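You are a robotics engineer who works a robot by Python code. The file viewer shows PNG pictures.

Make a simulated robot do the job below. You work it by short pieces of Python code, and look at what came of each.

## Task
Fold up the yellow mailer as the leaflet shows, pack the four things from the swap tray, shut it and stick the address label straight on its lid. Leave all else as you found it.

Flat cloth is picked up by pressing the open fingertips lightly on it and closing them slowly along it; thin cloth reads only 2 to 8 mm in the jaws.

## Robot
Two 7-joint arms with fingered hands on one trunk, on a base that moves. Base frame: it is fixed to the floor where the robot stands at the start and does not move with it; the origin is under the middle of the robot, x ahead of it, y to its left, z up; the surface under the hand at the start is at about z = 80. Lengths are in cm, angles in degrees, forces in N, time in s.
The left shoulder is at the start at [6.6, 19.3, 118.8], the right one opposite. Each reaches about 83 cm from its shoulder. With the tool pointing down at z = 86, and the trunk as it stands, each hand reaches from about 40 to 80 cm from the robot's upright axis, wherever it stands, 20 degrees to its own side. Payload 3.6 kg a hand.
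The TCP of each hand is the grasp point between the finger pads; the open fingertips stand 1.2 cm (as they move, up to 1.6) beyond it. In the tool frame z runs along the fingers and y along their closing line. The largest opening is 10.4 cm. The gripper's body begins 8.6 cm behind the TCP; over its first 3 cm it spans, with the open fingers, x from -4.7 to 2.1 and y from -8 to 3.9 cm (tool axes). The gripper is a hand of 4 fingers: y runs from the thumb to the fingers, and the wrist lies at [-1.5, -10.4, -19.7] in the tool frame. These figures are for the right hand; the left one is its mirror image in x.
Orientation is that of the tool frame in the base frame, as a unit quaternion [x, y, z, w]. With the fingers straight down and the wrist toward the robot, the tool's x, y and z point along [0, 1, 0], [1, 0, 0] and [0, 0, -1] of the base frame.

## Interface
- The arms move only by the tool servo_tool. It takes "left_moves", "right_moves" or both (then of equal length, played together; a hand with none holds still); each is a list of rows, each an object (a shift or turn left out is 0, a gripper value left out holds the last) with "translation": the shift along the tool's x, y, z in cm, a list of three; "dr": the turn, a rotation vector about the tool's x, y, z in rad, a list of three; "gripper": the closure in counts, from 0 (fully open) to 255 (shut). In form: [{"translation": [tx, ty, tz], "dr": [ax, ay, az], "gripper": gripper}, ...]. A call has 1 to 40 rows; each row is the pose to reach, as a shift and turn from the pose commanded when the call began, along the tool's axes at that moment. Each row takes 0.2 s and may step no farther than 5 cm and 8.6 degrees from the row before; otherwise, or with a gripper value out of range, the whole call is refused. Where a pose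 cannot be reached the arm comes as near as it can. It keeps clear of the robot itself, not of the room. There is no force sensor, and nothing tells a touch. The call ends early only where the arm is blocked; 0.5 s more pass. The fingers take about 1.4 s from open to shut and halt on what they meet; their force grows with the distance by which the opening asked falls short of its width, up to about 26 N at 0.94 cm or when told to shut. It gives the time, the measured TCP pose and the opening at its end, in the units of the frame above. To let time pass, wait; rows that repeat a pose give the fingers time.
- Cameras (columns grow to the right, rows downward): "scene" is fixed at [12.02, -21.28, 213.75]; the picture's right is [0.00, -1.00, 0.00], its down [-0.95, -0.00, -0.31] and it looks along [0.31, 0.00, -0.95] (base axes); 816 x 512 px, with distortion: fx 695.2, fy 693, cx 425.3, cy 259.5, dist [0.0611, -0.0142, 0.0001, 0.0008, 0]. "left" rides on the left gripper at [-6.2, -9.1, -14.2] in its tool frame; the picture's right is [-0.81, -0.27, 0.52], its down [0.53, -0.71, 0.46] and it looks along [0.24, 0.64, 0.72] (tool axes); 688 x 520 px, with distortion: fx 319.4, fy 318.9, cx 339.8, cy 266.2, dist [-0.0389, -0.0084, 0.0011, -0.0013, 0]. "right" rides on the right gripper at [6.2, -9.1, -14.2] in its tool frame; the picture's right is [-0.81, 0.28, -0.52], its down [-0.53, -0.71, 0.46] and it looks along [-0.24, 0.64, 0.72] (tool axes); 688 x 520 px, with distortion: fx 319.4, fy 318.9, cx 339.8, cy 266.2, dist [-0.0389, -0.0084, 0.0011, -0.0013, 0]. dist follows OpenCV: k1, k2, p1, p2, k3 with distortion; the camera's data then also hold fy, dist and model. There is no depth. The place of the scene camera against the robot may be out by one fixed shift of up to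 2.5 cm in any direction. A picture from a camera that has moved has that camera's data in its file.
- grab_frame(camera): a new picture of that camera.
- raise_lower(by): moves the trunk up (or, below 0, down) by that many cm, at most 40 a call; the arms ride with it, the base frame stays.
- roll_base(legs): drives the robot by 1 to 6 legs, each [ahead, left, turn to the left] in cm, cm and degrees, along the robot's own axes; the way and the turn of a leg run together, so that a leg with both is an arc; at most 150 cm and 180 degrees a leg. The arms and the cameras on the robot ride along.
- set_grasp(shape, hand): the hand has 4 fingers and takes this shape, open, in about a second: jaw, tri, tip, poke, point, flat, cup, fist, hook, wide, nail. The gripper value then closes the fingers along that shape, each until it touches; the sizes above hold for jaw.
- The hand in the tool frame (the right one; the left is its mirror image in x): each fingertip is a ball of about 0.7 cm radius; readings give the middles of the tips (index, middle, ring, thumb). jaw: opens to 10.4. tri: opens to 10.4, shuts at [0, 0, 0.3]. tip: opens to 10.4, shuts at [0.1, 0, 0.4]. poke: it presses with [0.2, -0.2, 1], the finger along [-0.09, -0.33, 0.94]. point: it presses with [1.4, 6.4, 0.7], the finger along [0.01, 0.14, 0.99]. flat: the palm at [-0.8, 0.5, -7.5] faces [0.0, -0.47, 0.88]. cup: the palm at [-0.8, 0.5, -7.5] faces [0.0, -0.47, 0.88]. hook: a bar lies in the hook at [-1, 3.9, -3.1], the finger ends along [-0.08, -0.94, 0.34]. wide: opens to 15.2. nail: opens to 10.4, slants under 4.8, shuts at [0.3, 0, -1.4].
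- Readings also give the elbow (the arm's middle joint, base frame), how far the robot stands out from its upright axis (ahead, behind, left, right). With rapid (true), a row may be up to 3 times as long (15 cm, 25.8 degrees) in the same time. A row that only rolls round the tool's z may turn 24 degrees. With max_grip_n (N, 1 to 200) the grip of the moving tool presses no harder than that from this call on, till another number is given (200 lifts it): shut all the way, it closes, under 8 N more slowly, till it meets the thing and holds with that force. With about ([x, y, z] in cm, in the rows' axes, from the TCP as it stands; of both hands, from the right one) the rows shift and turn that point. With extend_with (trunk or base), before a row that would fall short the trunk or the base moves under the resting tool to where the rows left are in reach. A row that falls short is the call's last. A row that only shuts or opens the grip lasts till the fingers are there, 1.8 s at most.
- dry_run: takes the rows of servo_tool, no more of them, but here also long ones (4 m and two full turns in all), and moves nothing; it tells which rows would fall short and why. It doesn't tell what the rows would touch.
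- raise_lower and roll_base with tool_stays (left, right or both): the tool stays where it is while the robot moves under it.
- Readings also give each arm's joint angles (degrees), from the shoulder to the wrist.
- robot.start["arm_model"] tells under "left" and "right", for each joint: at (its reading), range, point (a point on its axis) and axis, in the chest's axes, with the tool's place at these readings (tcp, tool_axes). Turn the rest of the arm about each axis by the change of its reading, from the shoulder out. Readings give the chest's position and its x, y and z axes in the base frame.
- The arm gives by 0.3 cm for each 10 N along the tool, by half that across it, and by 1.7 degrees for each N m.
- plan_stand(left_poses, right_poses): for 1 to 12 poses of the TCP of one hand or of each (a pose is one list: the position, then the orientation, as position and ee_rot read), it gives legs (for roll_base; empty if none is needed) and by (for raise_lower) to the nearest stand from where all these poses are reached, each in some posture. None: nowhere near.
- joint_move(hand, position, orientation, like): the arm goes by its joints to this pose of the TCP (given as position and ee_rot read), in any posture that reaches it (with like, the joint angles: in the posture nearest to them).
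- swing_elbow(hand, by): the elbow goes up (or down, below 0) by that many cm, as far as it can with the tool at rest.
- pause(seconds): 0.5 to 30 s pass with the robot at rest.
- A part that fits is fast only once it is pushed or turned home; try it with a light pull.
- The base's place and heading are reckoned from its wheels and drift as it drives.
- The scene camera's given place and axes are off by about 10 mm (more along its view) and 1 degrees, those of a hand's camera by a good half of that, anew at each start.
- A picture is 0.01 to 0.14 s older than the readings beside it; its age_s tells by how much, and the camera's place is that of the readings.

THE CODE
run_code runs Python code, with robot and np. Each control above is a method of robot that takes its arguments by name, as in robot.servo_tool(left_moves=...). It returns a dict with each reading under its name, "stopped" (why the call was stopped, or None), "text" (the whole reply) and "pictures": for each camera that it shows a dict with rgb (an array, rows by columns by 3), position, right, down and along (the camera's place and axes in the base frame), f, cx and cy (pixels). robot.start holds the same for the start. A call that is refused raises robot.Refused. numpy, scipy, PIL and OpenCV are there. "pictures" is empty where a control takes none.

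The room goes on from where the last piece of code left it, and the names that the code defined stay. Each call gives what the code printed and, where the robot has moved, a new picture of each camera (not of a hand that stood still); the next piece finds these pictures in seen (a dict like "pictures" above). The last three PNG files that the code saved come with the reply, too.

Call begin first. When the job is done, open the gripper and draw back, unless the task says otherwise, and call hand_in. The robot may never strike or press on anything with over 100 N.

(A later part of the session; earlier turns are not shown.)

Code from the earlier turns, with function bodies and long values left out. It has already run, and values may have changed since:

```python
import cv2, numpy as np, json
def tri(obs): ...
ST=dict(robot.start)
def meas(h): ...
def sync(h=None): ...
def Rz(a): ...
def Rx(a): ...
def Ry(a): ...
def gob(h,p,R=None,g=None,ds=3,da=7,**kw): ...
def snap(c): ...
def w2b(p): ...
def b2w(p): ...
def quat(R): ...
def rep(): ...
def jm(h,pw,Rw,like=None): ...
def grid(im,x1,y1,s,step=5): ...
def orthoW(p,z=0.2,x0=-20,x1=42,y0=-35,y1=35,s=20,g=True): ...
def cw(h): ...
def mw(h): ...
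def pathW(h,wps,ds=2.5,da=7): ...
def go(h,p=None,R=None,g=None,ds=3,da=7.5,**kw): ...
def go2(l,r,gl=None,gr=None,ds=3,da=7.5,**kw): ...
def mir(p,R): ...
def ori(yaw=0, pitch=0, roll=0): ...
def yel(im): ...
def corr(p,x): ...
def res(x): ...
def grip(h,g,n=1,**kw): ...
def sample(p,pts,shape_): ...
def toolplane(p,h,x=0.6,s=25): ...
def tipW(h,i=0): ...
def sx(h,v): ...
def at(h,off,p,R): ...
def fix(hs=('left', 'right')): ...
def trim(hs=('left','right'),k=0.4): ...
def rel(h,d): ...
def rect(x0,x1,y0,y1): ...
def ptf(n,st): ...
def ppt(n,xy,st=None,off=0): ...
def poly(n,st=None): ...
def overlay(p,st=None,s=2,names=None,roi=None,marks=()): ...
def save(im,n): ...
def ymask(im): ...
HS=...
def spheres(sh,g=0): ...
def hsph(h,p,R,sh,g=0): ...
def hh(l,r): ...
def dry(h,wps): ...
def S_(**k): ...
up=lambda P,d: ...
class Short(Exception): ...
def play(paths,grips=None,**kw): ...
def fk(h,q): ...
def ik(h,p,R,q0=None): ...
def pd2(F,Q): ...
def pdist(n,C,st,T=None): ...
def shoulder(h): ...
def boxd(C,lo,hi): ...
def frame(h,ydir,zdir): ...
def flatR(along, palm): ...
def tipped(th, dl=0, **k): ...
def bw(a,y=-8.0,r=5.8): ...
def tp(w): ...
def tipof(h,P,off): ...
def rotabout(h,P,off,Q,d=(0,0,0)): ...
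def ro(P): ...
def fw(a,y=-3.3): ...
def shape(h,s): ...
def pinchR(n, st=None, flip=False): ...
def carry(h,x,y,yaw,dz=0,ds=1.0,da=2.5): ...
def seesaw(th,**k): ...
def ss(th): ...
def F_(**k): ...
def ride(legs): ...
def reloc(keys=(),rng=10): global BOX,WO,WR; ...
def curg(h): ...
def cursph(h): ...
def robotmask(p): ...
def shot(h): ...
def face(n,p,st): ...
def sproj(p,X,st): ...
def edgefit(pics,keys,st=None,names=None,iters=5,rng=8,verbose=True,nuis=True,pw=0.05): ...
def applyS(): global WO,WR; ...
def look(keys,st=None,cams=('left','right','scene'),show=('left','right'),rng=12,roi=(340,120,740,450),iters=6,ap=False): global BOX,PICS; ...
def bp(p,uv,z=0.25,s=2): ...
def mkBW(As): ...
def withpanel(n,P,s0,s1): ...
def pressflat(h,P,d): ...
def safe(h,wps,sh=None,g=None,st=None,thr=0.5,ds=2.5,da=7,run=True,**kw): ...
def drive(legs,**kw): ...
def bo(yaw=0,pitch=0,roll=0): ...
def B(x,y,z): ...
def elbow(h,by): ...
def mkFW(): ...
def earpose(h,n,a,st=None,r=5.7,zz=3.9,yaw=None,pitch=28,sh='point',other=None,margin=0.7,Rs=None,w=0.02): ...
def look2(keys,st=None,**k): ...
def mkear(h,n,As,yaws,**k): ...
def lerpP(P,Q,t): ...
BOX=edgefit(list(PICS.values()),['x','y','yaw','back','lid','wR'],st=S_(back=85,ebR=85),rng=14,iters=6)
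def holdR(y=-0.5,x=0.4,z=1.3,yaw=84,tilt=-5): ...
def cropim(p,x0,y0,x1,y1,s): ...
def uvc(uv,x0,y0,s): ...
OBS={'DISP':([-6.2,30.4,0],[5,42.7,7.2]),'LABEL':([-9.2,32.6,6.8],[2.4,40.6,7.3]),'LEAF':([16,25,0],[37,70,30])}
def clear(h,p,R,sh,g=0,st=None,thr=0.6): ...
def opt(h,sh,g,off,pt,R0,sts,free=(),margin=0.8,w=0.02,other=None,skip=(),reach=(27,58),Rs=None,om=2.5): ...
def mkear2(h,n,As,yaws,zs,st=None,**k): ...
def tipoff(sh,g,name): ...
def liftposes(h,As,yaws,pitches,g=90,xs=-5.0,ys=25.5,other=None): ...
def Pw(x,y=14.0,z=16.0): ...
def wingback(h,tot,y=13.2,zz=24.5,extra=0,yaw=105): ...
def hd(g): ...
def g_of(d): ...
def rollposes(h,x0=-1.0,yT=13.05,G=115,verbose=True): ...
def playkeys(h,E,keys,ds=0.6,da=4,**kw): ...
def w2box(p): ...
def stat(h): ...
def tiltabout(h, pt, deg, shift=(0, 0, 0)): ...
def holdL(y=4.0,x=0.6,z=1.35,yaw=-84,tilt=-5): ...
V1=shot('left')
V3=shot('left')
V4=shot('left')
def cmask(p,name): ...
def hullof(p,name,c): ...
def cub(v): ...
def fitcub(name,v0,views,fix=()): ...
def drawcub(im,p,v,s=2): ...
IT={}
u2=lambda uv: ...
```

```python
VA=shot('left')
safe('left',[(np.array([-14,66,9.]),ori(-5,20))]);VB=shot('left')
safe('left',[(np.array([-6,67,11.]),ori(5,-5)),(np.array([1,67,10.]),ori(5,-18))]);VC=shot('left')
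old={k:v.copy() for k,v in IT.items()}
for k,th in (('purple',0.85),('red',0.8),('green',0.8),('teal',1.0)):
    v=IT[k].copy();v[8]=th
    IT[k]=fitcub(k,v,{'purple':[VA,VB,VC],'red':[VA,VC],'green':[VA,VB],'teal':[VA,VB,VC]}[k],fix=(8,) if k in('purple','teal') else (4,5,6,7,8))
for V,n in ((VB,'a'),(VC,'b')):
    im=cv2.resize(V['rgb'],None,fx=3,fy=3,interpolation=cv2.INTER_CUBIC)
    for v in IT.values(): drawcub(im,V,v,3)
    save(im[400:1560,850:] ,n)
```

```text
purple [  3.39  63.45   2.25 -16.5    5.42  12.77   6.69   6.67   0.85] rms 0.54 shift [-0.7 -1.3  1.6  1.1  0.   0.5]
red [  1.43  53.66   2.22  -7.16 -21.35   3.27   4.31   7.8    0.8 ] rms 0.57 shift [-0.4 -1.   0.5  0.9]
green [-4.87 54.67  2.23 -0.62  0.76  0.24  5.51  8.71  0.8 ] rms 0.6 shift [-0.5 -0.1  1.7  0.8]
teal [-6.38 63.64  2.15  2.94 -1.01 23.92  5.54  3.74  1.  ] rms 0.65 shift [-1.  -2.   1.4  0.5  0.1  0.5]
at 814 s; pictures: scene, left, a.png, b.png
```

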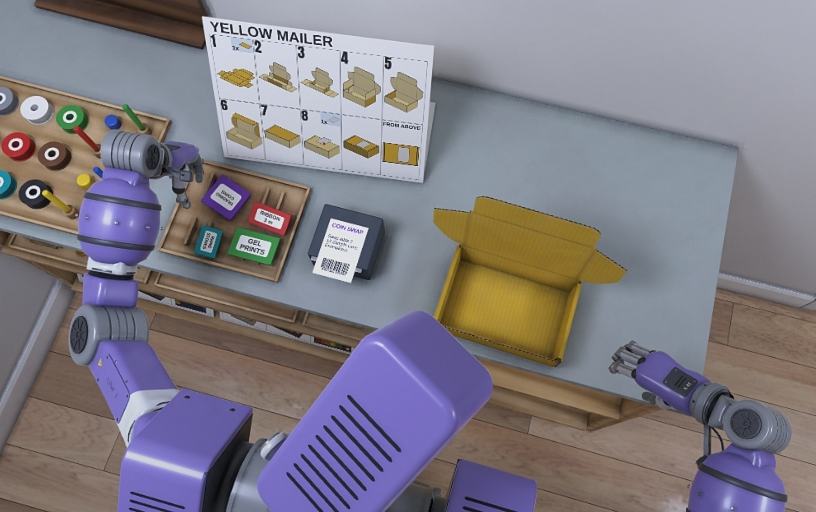

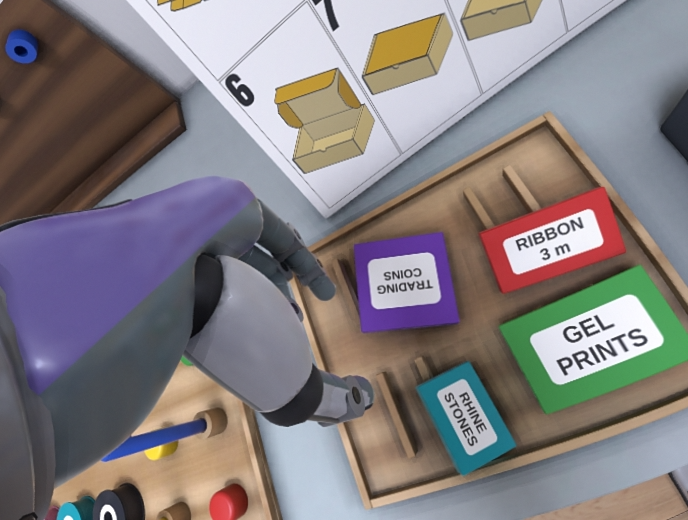

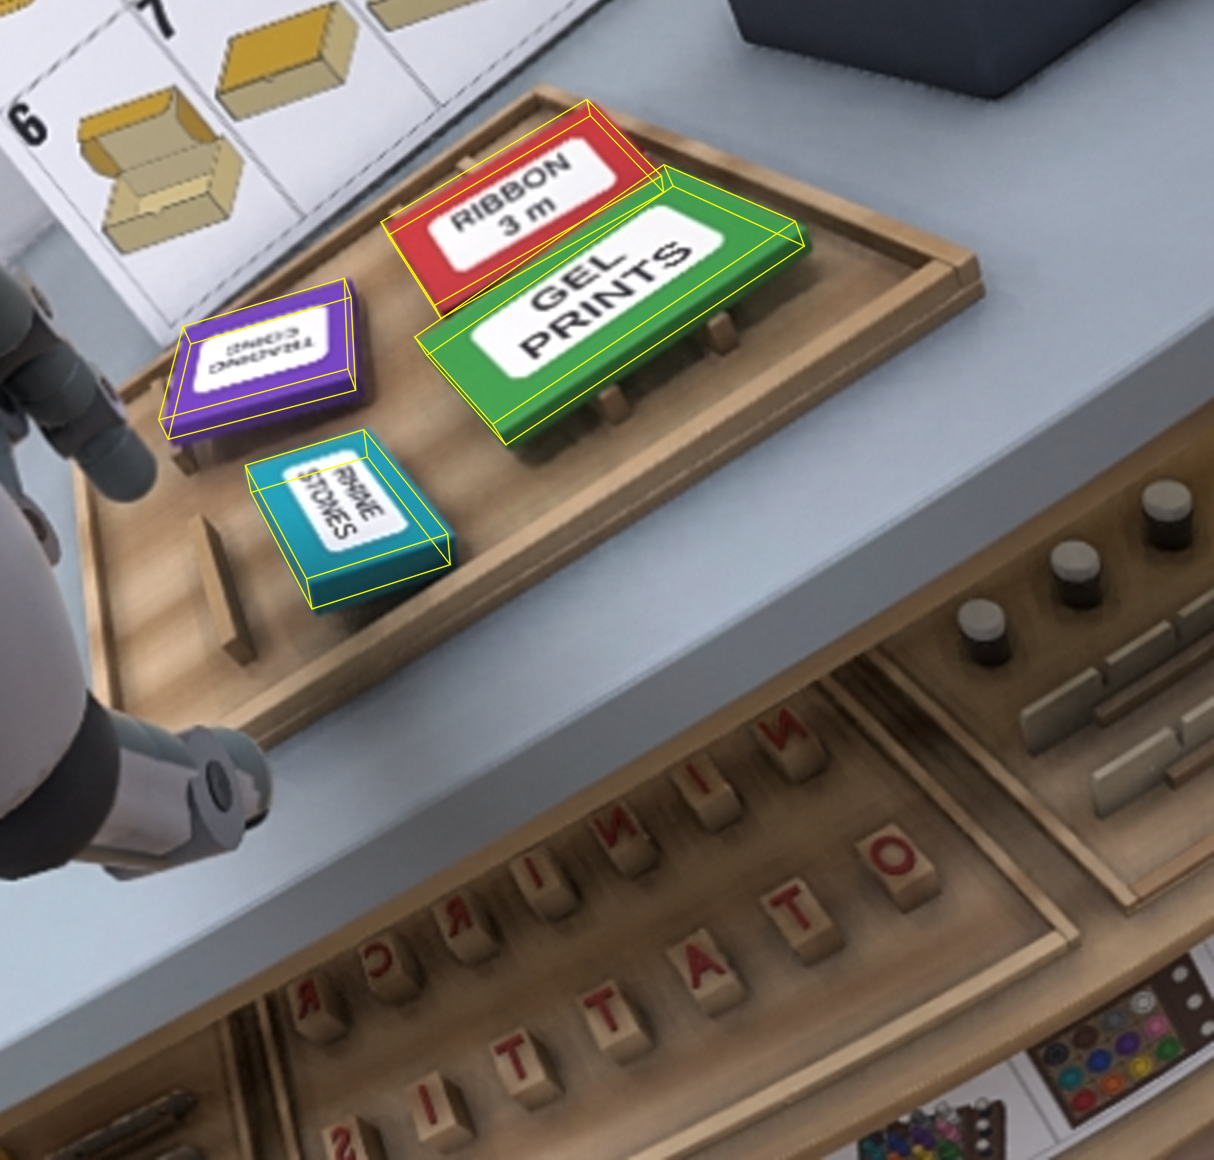

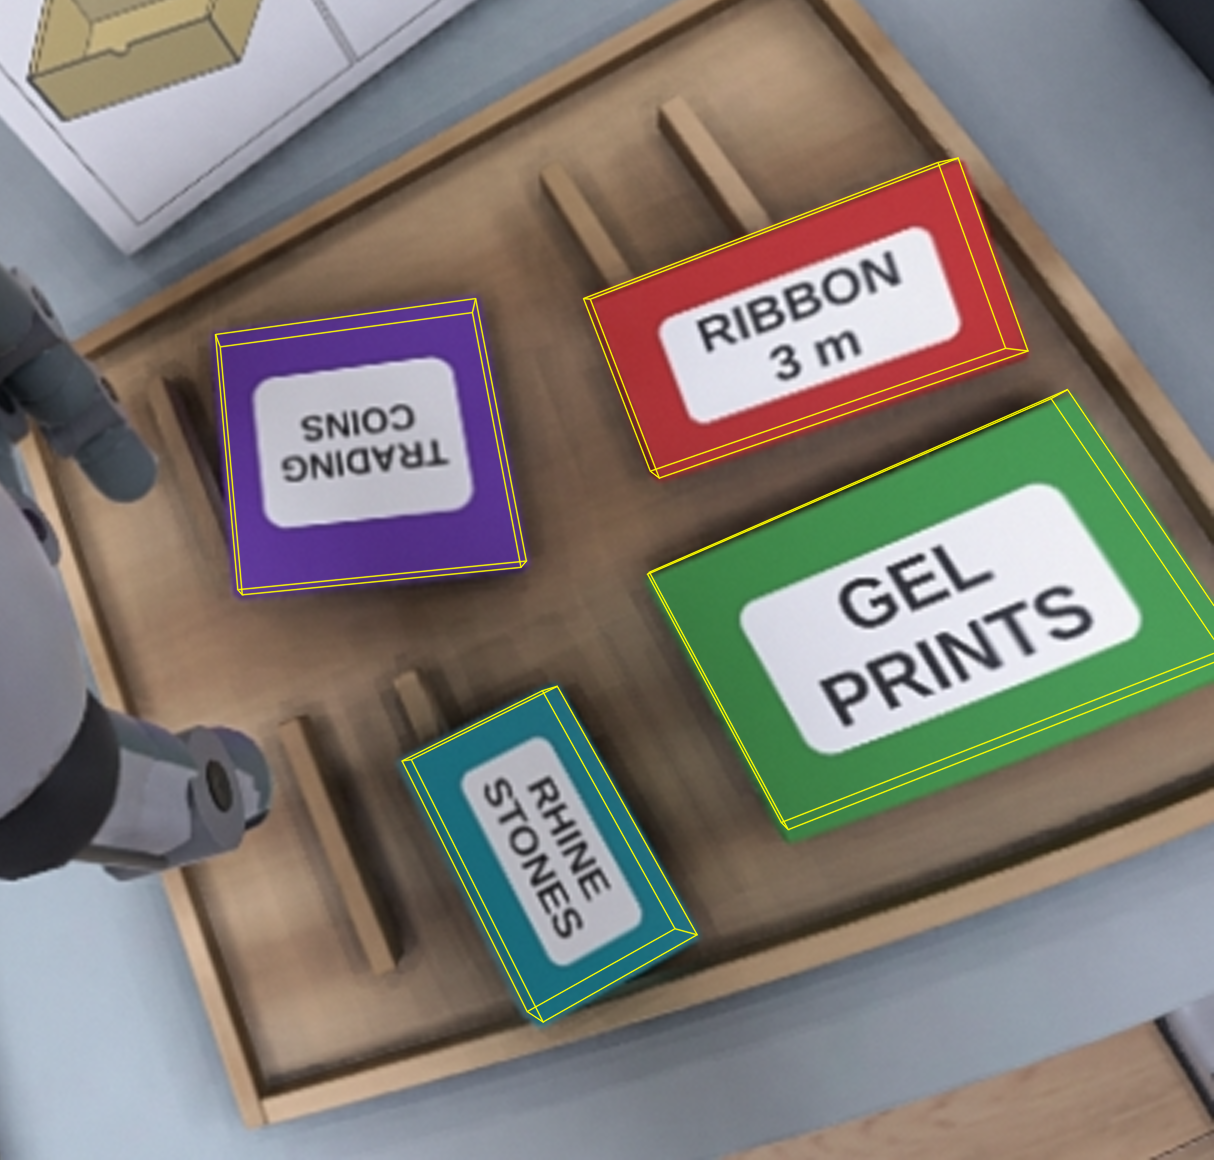

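```python
for k in IT:
    IT[k][2]=(IT[k][2]+old[k][2])/2-0.03
IT['purple'][4]=4
def g_open(w): return float(np.interp(w,[4.96,6.62,8.13,9.46],[130,90,50,0]))
def graspP(k,axis='x',sign=1,off=(0,0,-0.05),frac=1.0):
    v=IT[k];C,R=cub(v);y=sign*R[:,0 if axis=='x' else 1];z=-(frac*R[:,2]+(1-frac)*np.array([0,0,1.]));z-=y*(z@y);z/=np.linalg.norm(z)
    Rt=np.c_[np.cross(y,z),y,z];return v[:3]+R@np.array(off)-0.33*z,Rt
def clearT(P,g,skip=None):
    n,C,r=hsph('left',*P,'tip',g);o={}
    bx={'floor':([-10.3,48.3,0],[10.3,72.8,0.55]),'rimF':([-10.3,48.3,0],[-9.7,72.8,1.5]),'rimB':([9.7,48.3,0],[10.3,72.8,1.5]),'rimR':([-10.3,48.3,0],[10.3,48.9,1.5]),'rimL':([-10.3,72.2,0],[10.3,72.8,1.5])}
    for y in (68.1,64.95,56.15,53.0):
        for a,b in ((-7.8,-1.85),(2.1,7.9)): bx[f'rail{y},{a}']=([a,y-.25,0],[b,y+.25,1.62])
    for k,(lo,hi) in list(bx.items())+[(k,OBS[k]) for k in ('DISP','LABEL','LEAF','LEAF2','LEAF3','PEGS')]:
        d=boxd(C,np.array(lo),np.array(hi))-r;i=np.argmin(d)
        if d[i]<(0.5 if k in bx else 2): o[k]=(n[i],round(d[i],2))
    for k,v in IT.items():
        R=cub(v)[1];d=boxd((C-v[:3])@R,-v[6:9]/2,v[6:9]/2)-r;i=np.argmin(d)
        if d[i]<0.8: o[k]=(n[i],round(d[i],2))
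    return o
G=graspP('purple');g=g_open(7.9);print(G[0],g,clearT(G,g))
OB0=dict(OBS);OBS.pop('TRAY',None)
def back(P,d): return (P[0]-P[1][:,2]*d,P[1])
try:
    safe('left',[back(G,7),back(G,2.5)],g=g)
finally: pass
go('left',*G,ds=0.7);rep()
print(tipW('left',0),tipW('left',3))
V=shot('left');im=cv2.resize(V['rgb'],None,fx=3,fy=3,interpolation=cv2.INTER_CUBIC)
for v in IT.values(): drawcub(im,V,v,3)
save(im[450:1560,600:1800],'a')
```

```text
[ 3.39 63.39  2.42] 56.092715231788084 {'rail64.95,-7.8': ('thbT', np.float64(0.47)), 'purple': ('idx', np.float64(0.45))}
left pW [ 3.44 63.34  2.34] err [ 0.05 -0.05 -0.08] ang 0.1 w 8.24 q [ 49.  49. -13.  84.  48. -63. -16.] elbW [-35.  63.  20.]
right pW [-14.68 -19.13  15.11] err [-0.01  0.01  0.02] ang 0.1 w 5.18 q [  5.  66.  33. 100. 114. -81. -65.] elbW [-48. -28.  27.]
[ 8.01 62.13  1.62] [-1.18 64.72  2.32]
at 817 s; pictures: scene, left, a.png
```

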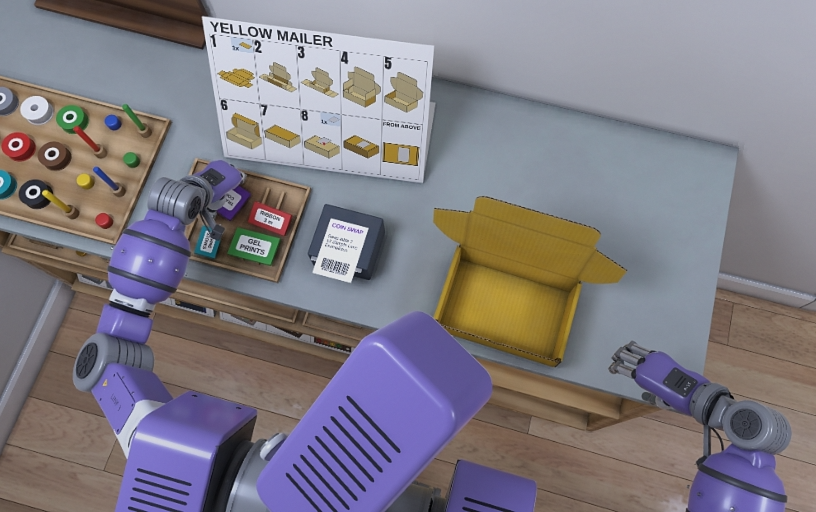

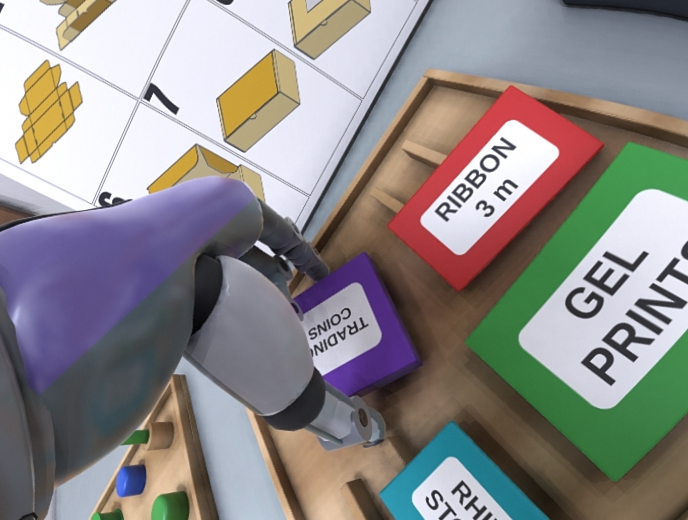

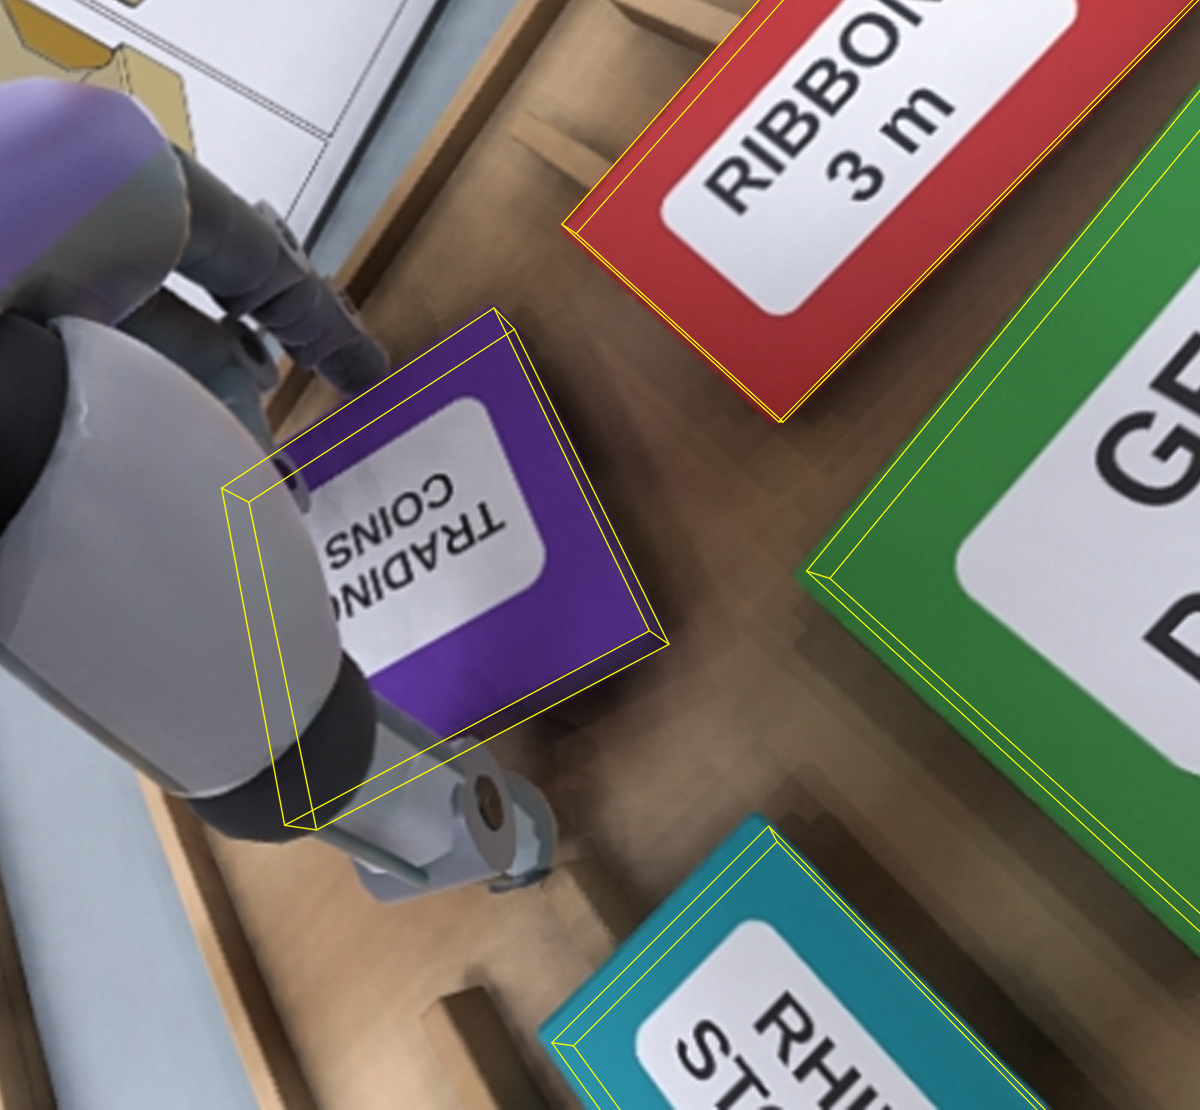

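```python
grip('left',255,max_grip_n=7);print(ST['left_gripper_width'],ST['left_fingertips'])
p,R=cw('left');go('left',p+[0,0,4],R,ds=0.8)
print(ST['left_gripper_width'],ST['left_fingertips']);rep()
```

```text
6.67 [[-0.03, 3.93, 0.3], [0.93, -0.34, -5.23], [2.5, -0.72, -5.98], [0.04, -4.14, 0.28]]
6.69 [[-0.03, 3.93, 0.3], [0.93, -0.19, -5.89], [2.45, -0.4, -6.67], [0.04, -4.14, 0.28]]
left pW [ 3.47 63.3   6.35] err [ 0.08 -0.09 -0.07] ang 0.1 w 6.69 q [ 51.  52. -12.  87.  49. -68. -15.] elbW [-34.  64.  22.]
right pW [-14.68 -19.14  15.11] err [-0.01 -0.    0.02] ang 0.1 w 5.18 q [  5.  66.  33. 100. 114. -81. -65.] elbW [-48. -28.  27.]
at 820 s; pictures: scene, left
```

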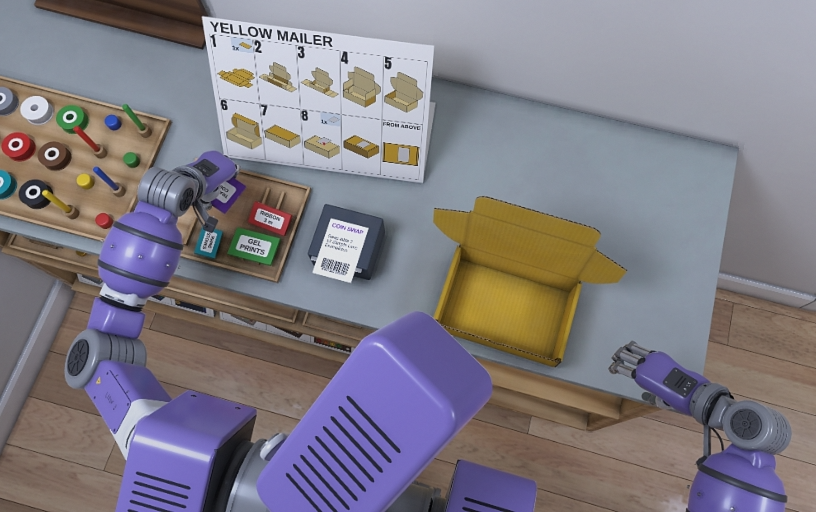

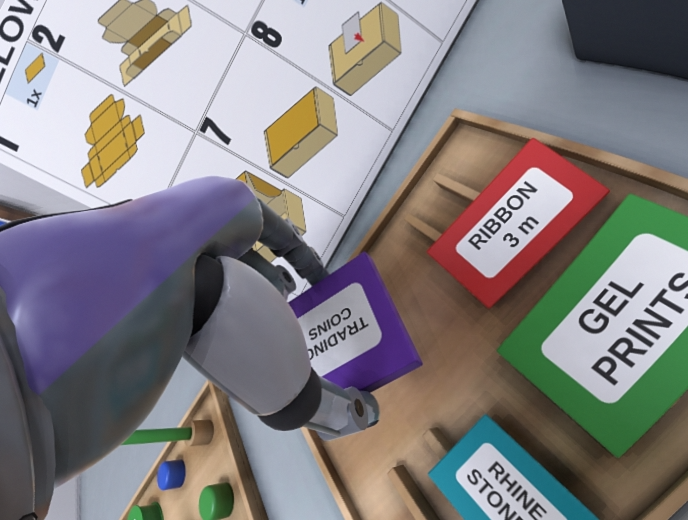

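```python
BOX.update(x=-5.0,y=4.0,yaw=-2.6)
def placeP(x,y,z,yaw=-85): return (B(x,y,z),bo(yaw,0))
PL=placeP(-0.3,-4.6,1.4)
print(ik('left',*PL),clear('left',*PL,'tip',70,thr=1.0))
way=[(np.array([0,60,13.]),ori(-25,0)),(np.array([-8,38,14.]),ori(-50,0)),(np.array([-8,16,13.]),ori(-75,0))]
safe('left',way,g=None)
rep();print(dry('left',[up(PL,[0,0,10]),PL]))
look(['x','y','yaw','back'],show=('left','right'))
```

```text
(array([ 71., -10., -51.,  65.,  50., -71., -37.]), 0.0, array([-23.,  32.,  18.])) ['base:idxT 0.2', 'table:idxT 0.5']
left pW [-7.54 15.82 13.05] err [ 0.27 -0.11  0.03] ang 0.2 w 6.69 q [ 71.  17. -44. 109.  58. -88. -12.] elbW [-23.  47.  18.]
right pW [-14.68 -19.12  15.12] err [-0.01  0.02  0.03] ang 0.1 w 5.18 q [  5.  66.  33. 100. 114. -81. -65.] elbW [-48. -28.  27.]
['every row is in reach']
{'x': -4.56, 'y': 3.54, 'yaw': -2.82, 'back': 86.79, 'sx': -0.45, 'sy': -0.1, 'syaw': 0.45} n 834 med 0.8
at 825 s; pictures: scene, left, a.png, b.png
```

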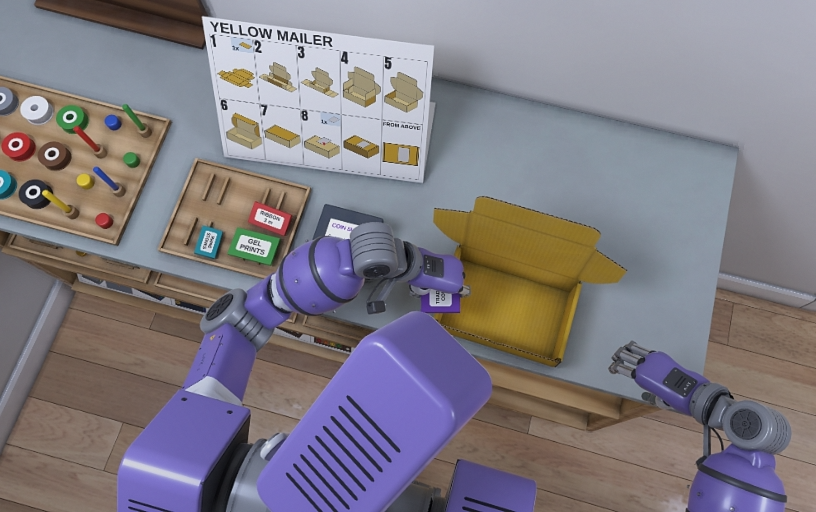

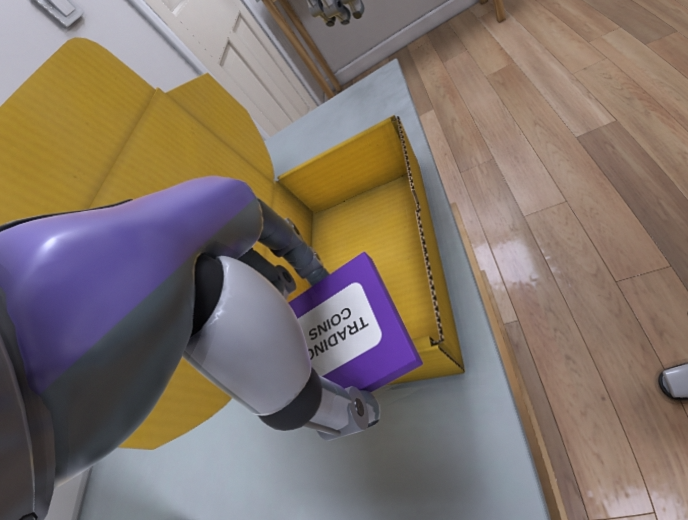

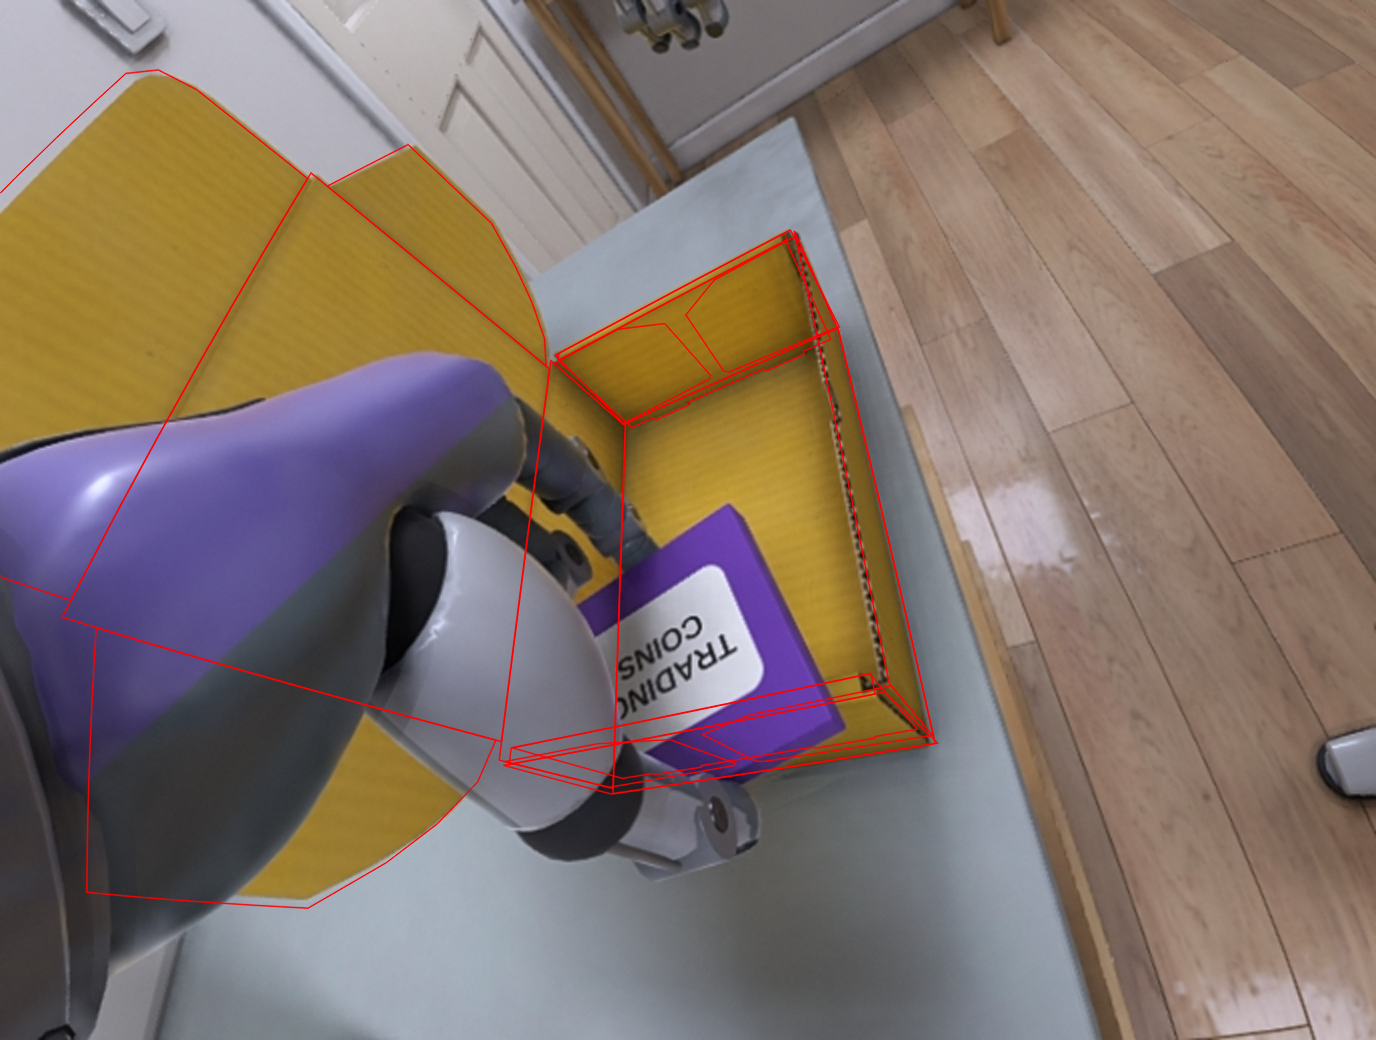

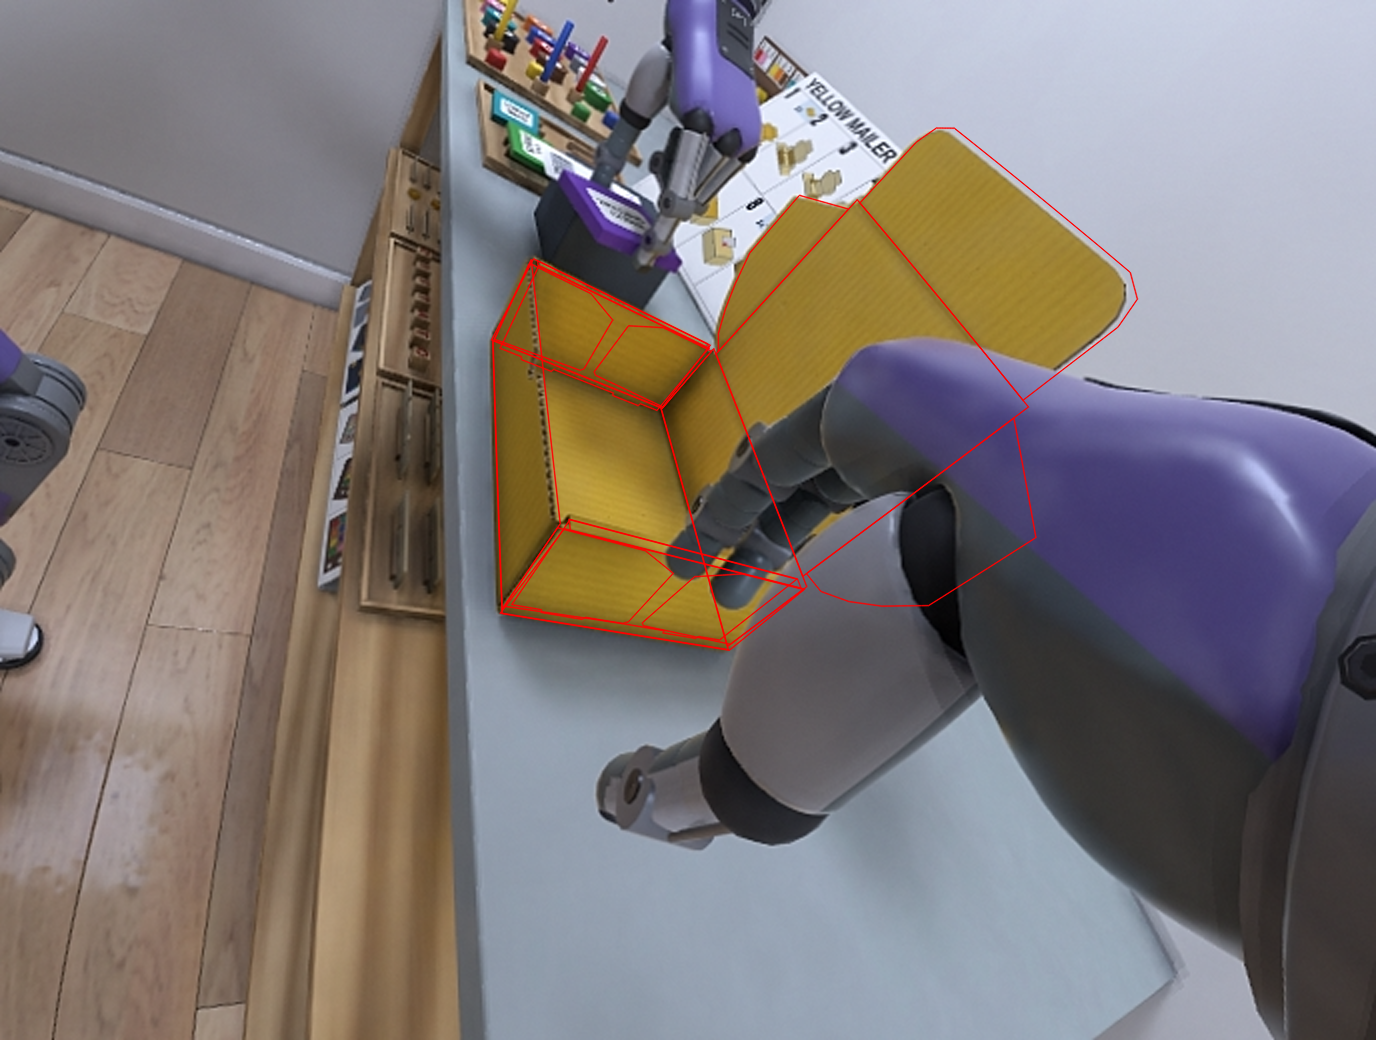

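```python
PL=placeP(0,-4.4,1.4,-88)
safe('left',[up(PL,[-1,0,10.5]),up(PL,[0,0,2])],g=None)
go('left',*PL,ds=0.6);rep()
grip('left',g_open(7.9));
go('left',*up(PL,[0,0,2.5]),ds=0.8);trim('left')
safe('left',[up(PL,[-1,0,10.5]),way[2]])
del IT['purple']
```

```text
left pW [-4.85 -0.65  1.52] err [-0.08  0.21  0.12] ang 0.2 w 6.64 q [ 90.  -5. -82.  60.  83. -52. -34.] elbW [-18.  34.  25.]
right pW [-14.69 -19.13  15.1 ] err [-0.02  0.    0.01] ang 0.1 w 5.18 q [  5.  66.  33. 100. 114. -81. -65.] elbW [-48. -28.  27.]
at 834 s; pictures: scene, left
```

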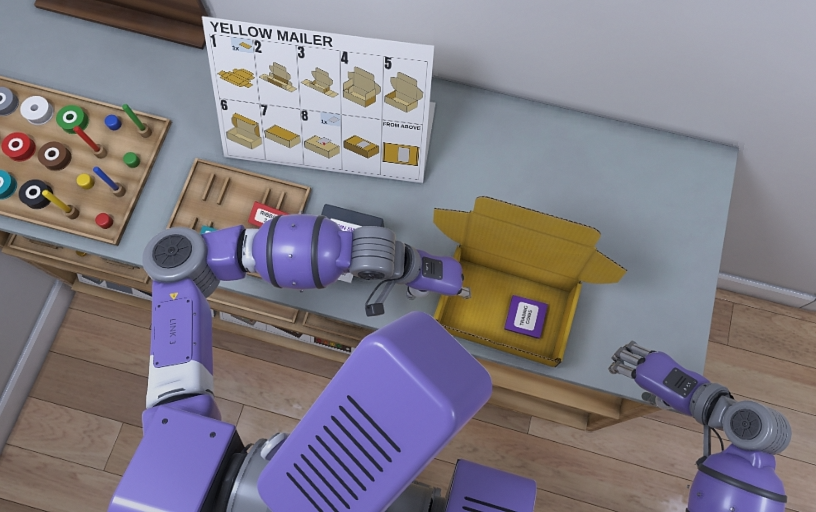

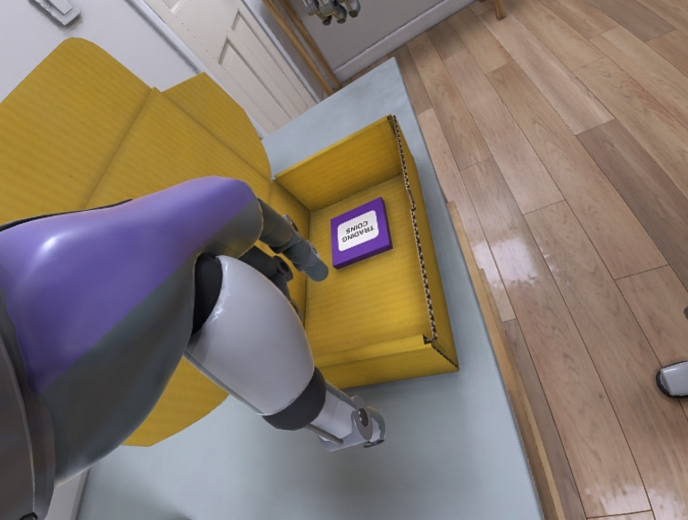

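```python
IT['green'][[0,2,6,7]]=[-4.93,2.08,5.7,8.9]
G=graspP('green',off=(0,0,0));g=g_open(6.6);print(G[0],g,clearT(G,g))
safe('left',[way[1],back(G,9),back(G,2.5)],g=g)
go('left',*G,ds=0.7);rep()
print(tipW('left',0),tipW('left',3))
V=shot('left');im=cv2.resize(V['rgb'],None,fx=3,fy=3,interpolation=cv2.INTER_CUBIC)
for v in IT.values(): drawcub(im,V,v,3)
save(im[450:1560,600:1800],'a')
```

```text
[-4.93 54.67  2.41] 90.4819277108434 {'rimF': ('thbT', np.float64(0.31)), 'red': ('idxT', np.float64(-0.24)), 'green': ('idx', np.float64(0.31))}
left pW [-4.87 54.51  2.33] err [ 0.05 -0.16 -0.08] ang 0.2 w 6.76 q [ 86.  79. -87. 113.  41. -42.  57.] elbW [-38.  70.  34.]
right pW [-14.68 -19.13  15.11] err [-0.01  0.01  0.02] ang 0.1 w 5.18 q [  5.  66.  33. 100. 114. -81. -65.] elbW [-48. -28.  27.]
[-0.86 54.48  1.85] [-9.05 54.57  2.11]
at 840 s; pictures: scene, left, a.png
```

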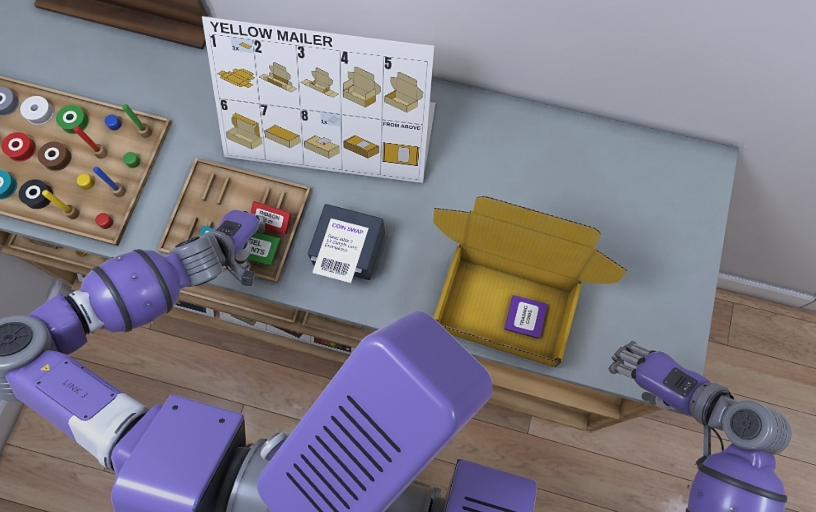

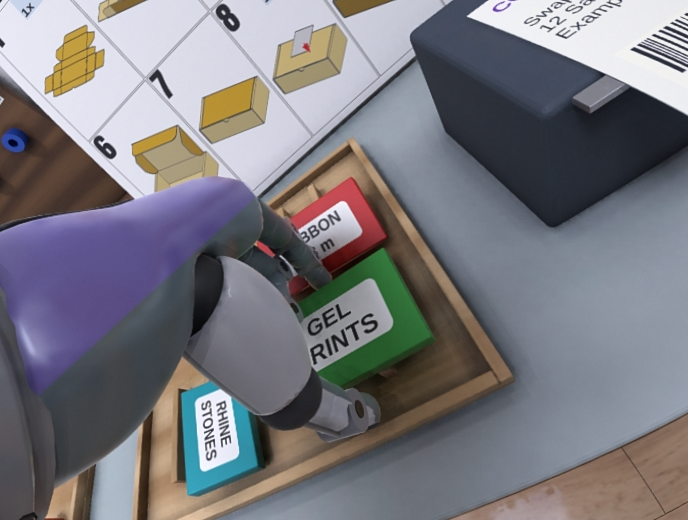

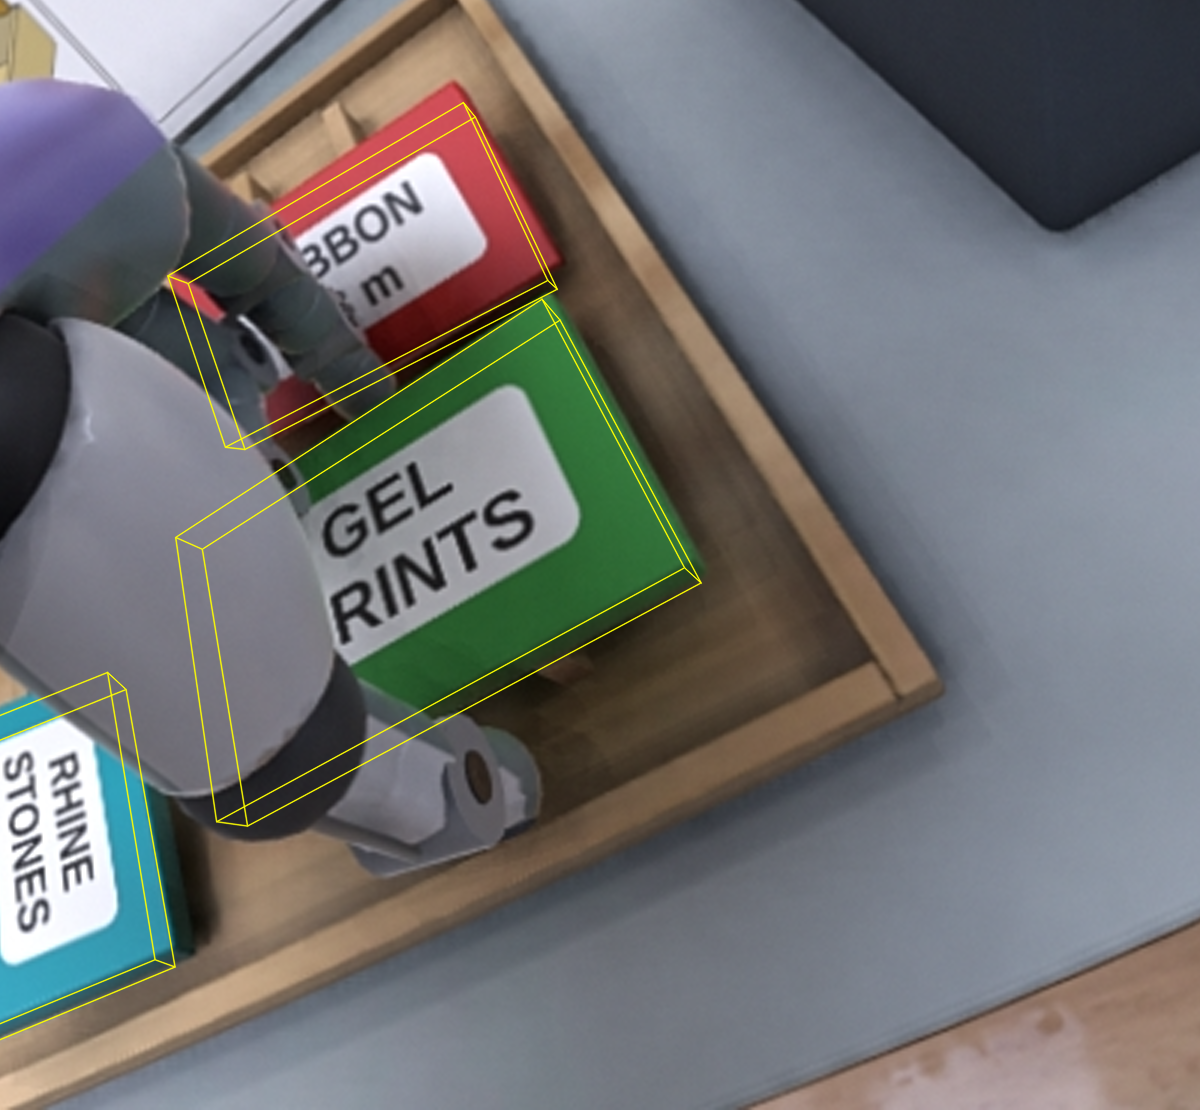

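```python
grip('left',255,max_grip_n=7);print(ST['left_gripper_width'],ST['left_fingertips'])
p,R=cw('left');go('left',p+[0,0,4],R,ds=0.8)
print(ST['left_gripper_width']);rep()
```

```text
5.33 [[0.02, 3.09, 0.46], [0.89, -0.24, -4.91], [2.55, -0.76, -5.7], [-0.01, -3.82, 0.29]]
5.18
left pW [-5.05 54.75  6.26] err [-0.12  0.08 -0.15] ang 0.2 w 5.18 q [ 89.  82. -84. 116.  48. -46.  52.] elbW [-39.  70.  35.]
right pW [-14.68 -19.14  15.11] err [-0.01 -0.    0.02] ang 0.1 w 5.18 q [  5.  66.  33. 100. 114. -81. -65.] elbW [-48. -28.  27.]
at 842 s; pictures: scene, left
```

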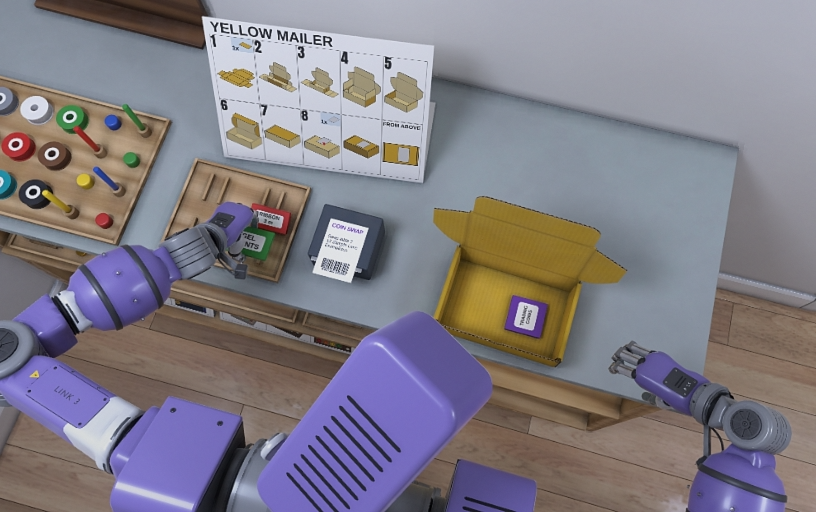

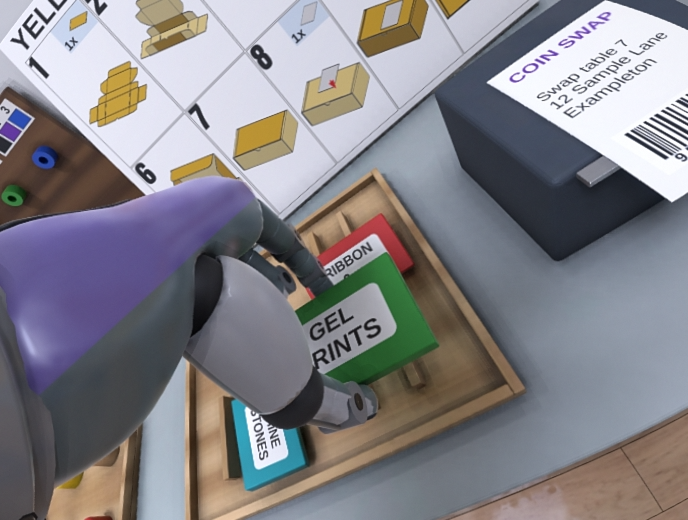

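```python
p,R=cw('left');go('left',p+[0,0,0.5],R,ds=0.1);print(ST['left_gripper_width'],ST['left_fingertips'])
assert ST['left_gripper_width']>4.9
safe('left',[(np.array([-6,53,13.]),ori(-10,0))],ds=1.5);print(ST['left_gripper_width'])
assert ST['left_gripper_width']>4.9
PL=placeP(0.4,4.3,1.4,-88)
print(clear('left',*PL,'tip',g_open(6.6),thr=1.0))
safe('left',[way[1],way[2],up(PL,[-0.5,0,10.5])],ds=2);print(ST['left_gripper_width']);rep()
```

```text
5.18 [[-0.03, 2.98, 0.41], [0.91, -0.17, -5.94], [2.52, -0.35, -6.5], [-0.01, -3.82, 0.29]]
5.21
['base:idxT 0.2', 'table:idxT 0.4']
5.21
left pW [-4.43  7.56 11.72] err [ 0.01 -0.15 -0.11] ang 0.2 w 5.21 q [102.  14. -82.  84.  89. -59. -24.] elbW [-15.  44.  30.]
right pW [-14.68 -19.14  15.11] err [-0.01 -0.    0.02] ang 0.1 w 5.18 q [  5.  66.  33. 100. 114. -81. -65.] elbW [-48. -28.  27.]
at 850 s; pictures: scene, left
```

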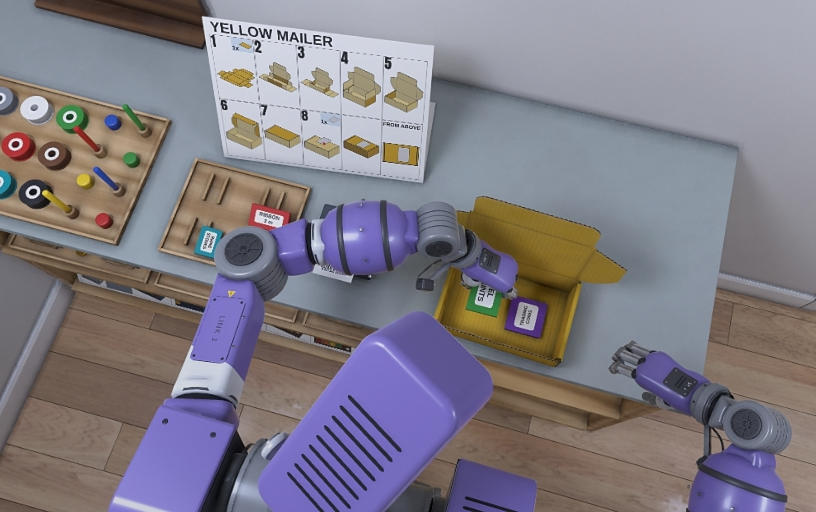

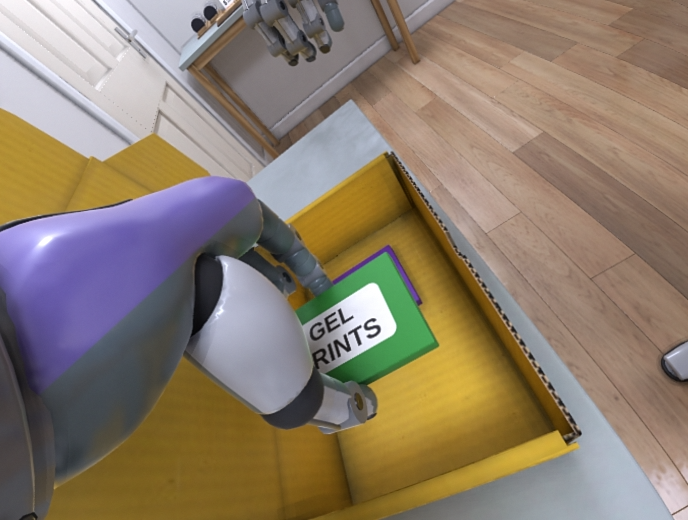

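```python
safe('left',[up(PL,[0,0,2])])
go('left',*PL,ds=0.6);rep()
grip('left',g_open(6.6))
go('left',*up(PL,[0,0,2.5]),ds=0.8);trim('left')
safe('left',[up(PL,[-1,0,10.5]),way[2]]);chk=shot('left')
del IT['green']
safe('left',[way[1],(np.array([-12,62,9.]),ori(-8,15))],g=130);VB=shot('left')
safe('left',[(np.array([-2,65,9.]),ori(0,-10))]);VC=shot('left')
IT['red']=fitcub('red',IT['red'],[VB,VC])
IT['teal']=fitcub('teal',IT['teal'],[VB,VC],fix=(8,))
for V,n in ((VB,'a'),(VC,'b')):
    im=cv2.resize(V['rgb'],None,fx=3,fy=3,interpolation=cv2.INTER_CUBIC)
    for v in IT.values(): drawcub(im,V,v,3)
    save(im[400:1560,850:] ,n)
```

```text
left pW [-3.92  8.01  1.54] err [0.03 0.2  0.14] ang 0.2 w 5.21 q [ 92.  11. -85.  74.  87. -51. -35.] elbW [-17.  42.  26.]
right pW [-14.69 -19.12  15.13] err [-0.02  0.01  0.04] ang 0.1 w 5.18 q [  5.  66.  33. 100. 114. -81. -65.] elbW [-48. -28.  27.]
red [  1.2   53.88   2.58  -0.37 -26.11  -0.07   4.31   7.69   0.19] rms 0.58 shift [ 2.1 -0.2 -0.5  0.3]
teal [-6.35 63.67  2.59  4.67  2.17 26.43  5.55  3.64  1.  ] rms 1.07 shift [ 3.5 -0.2 -0.5  0.2]
at 863 s; pictures: scene, left, a.png, b.png
```

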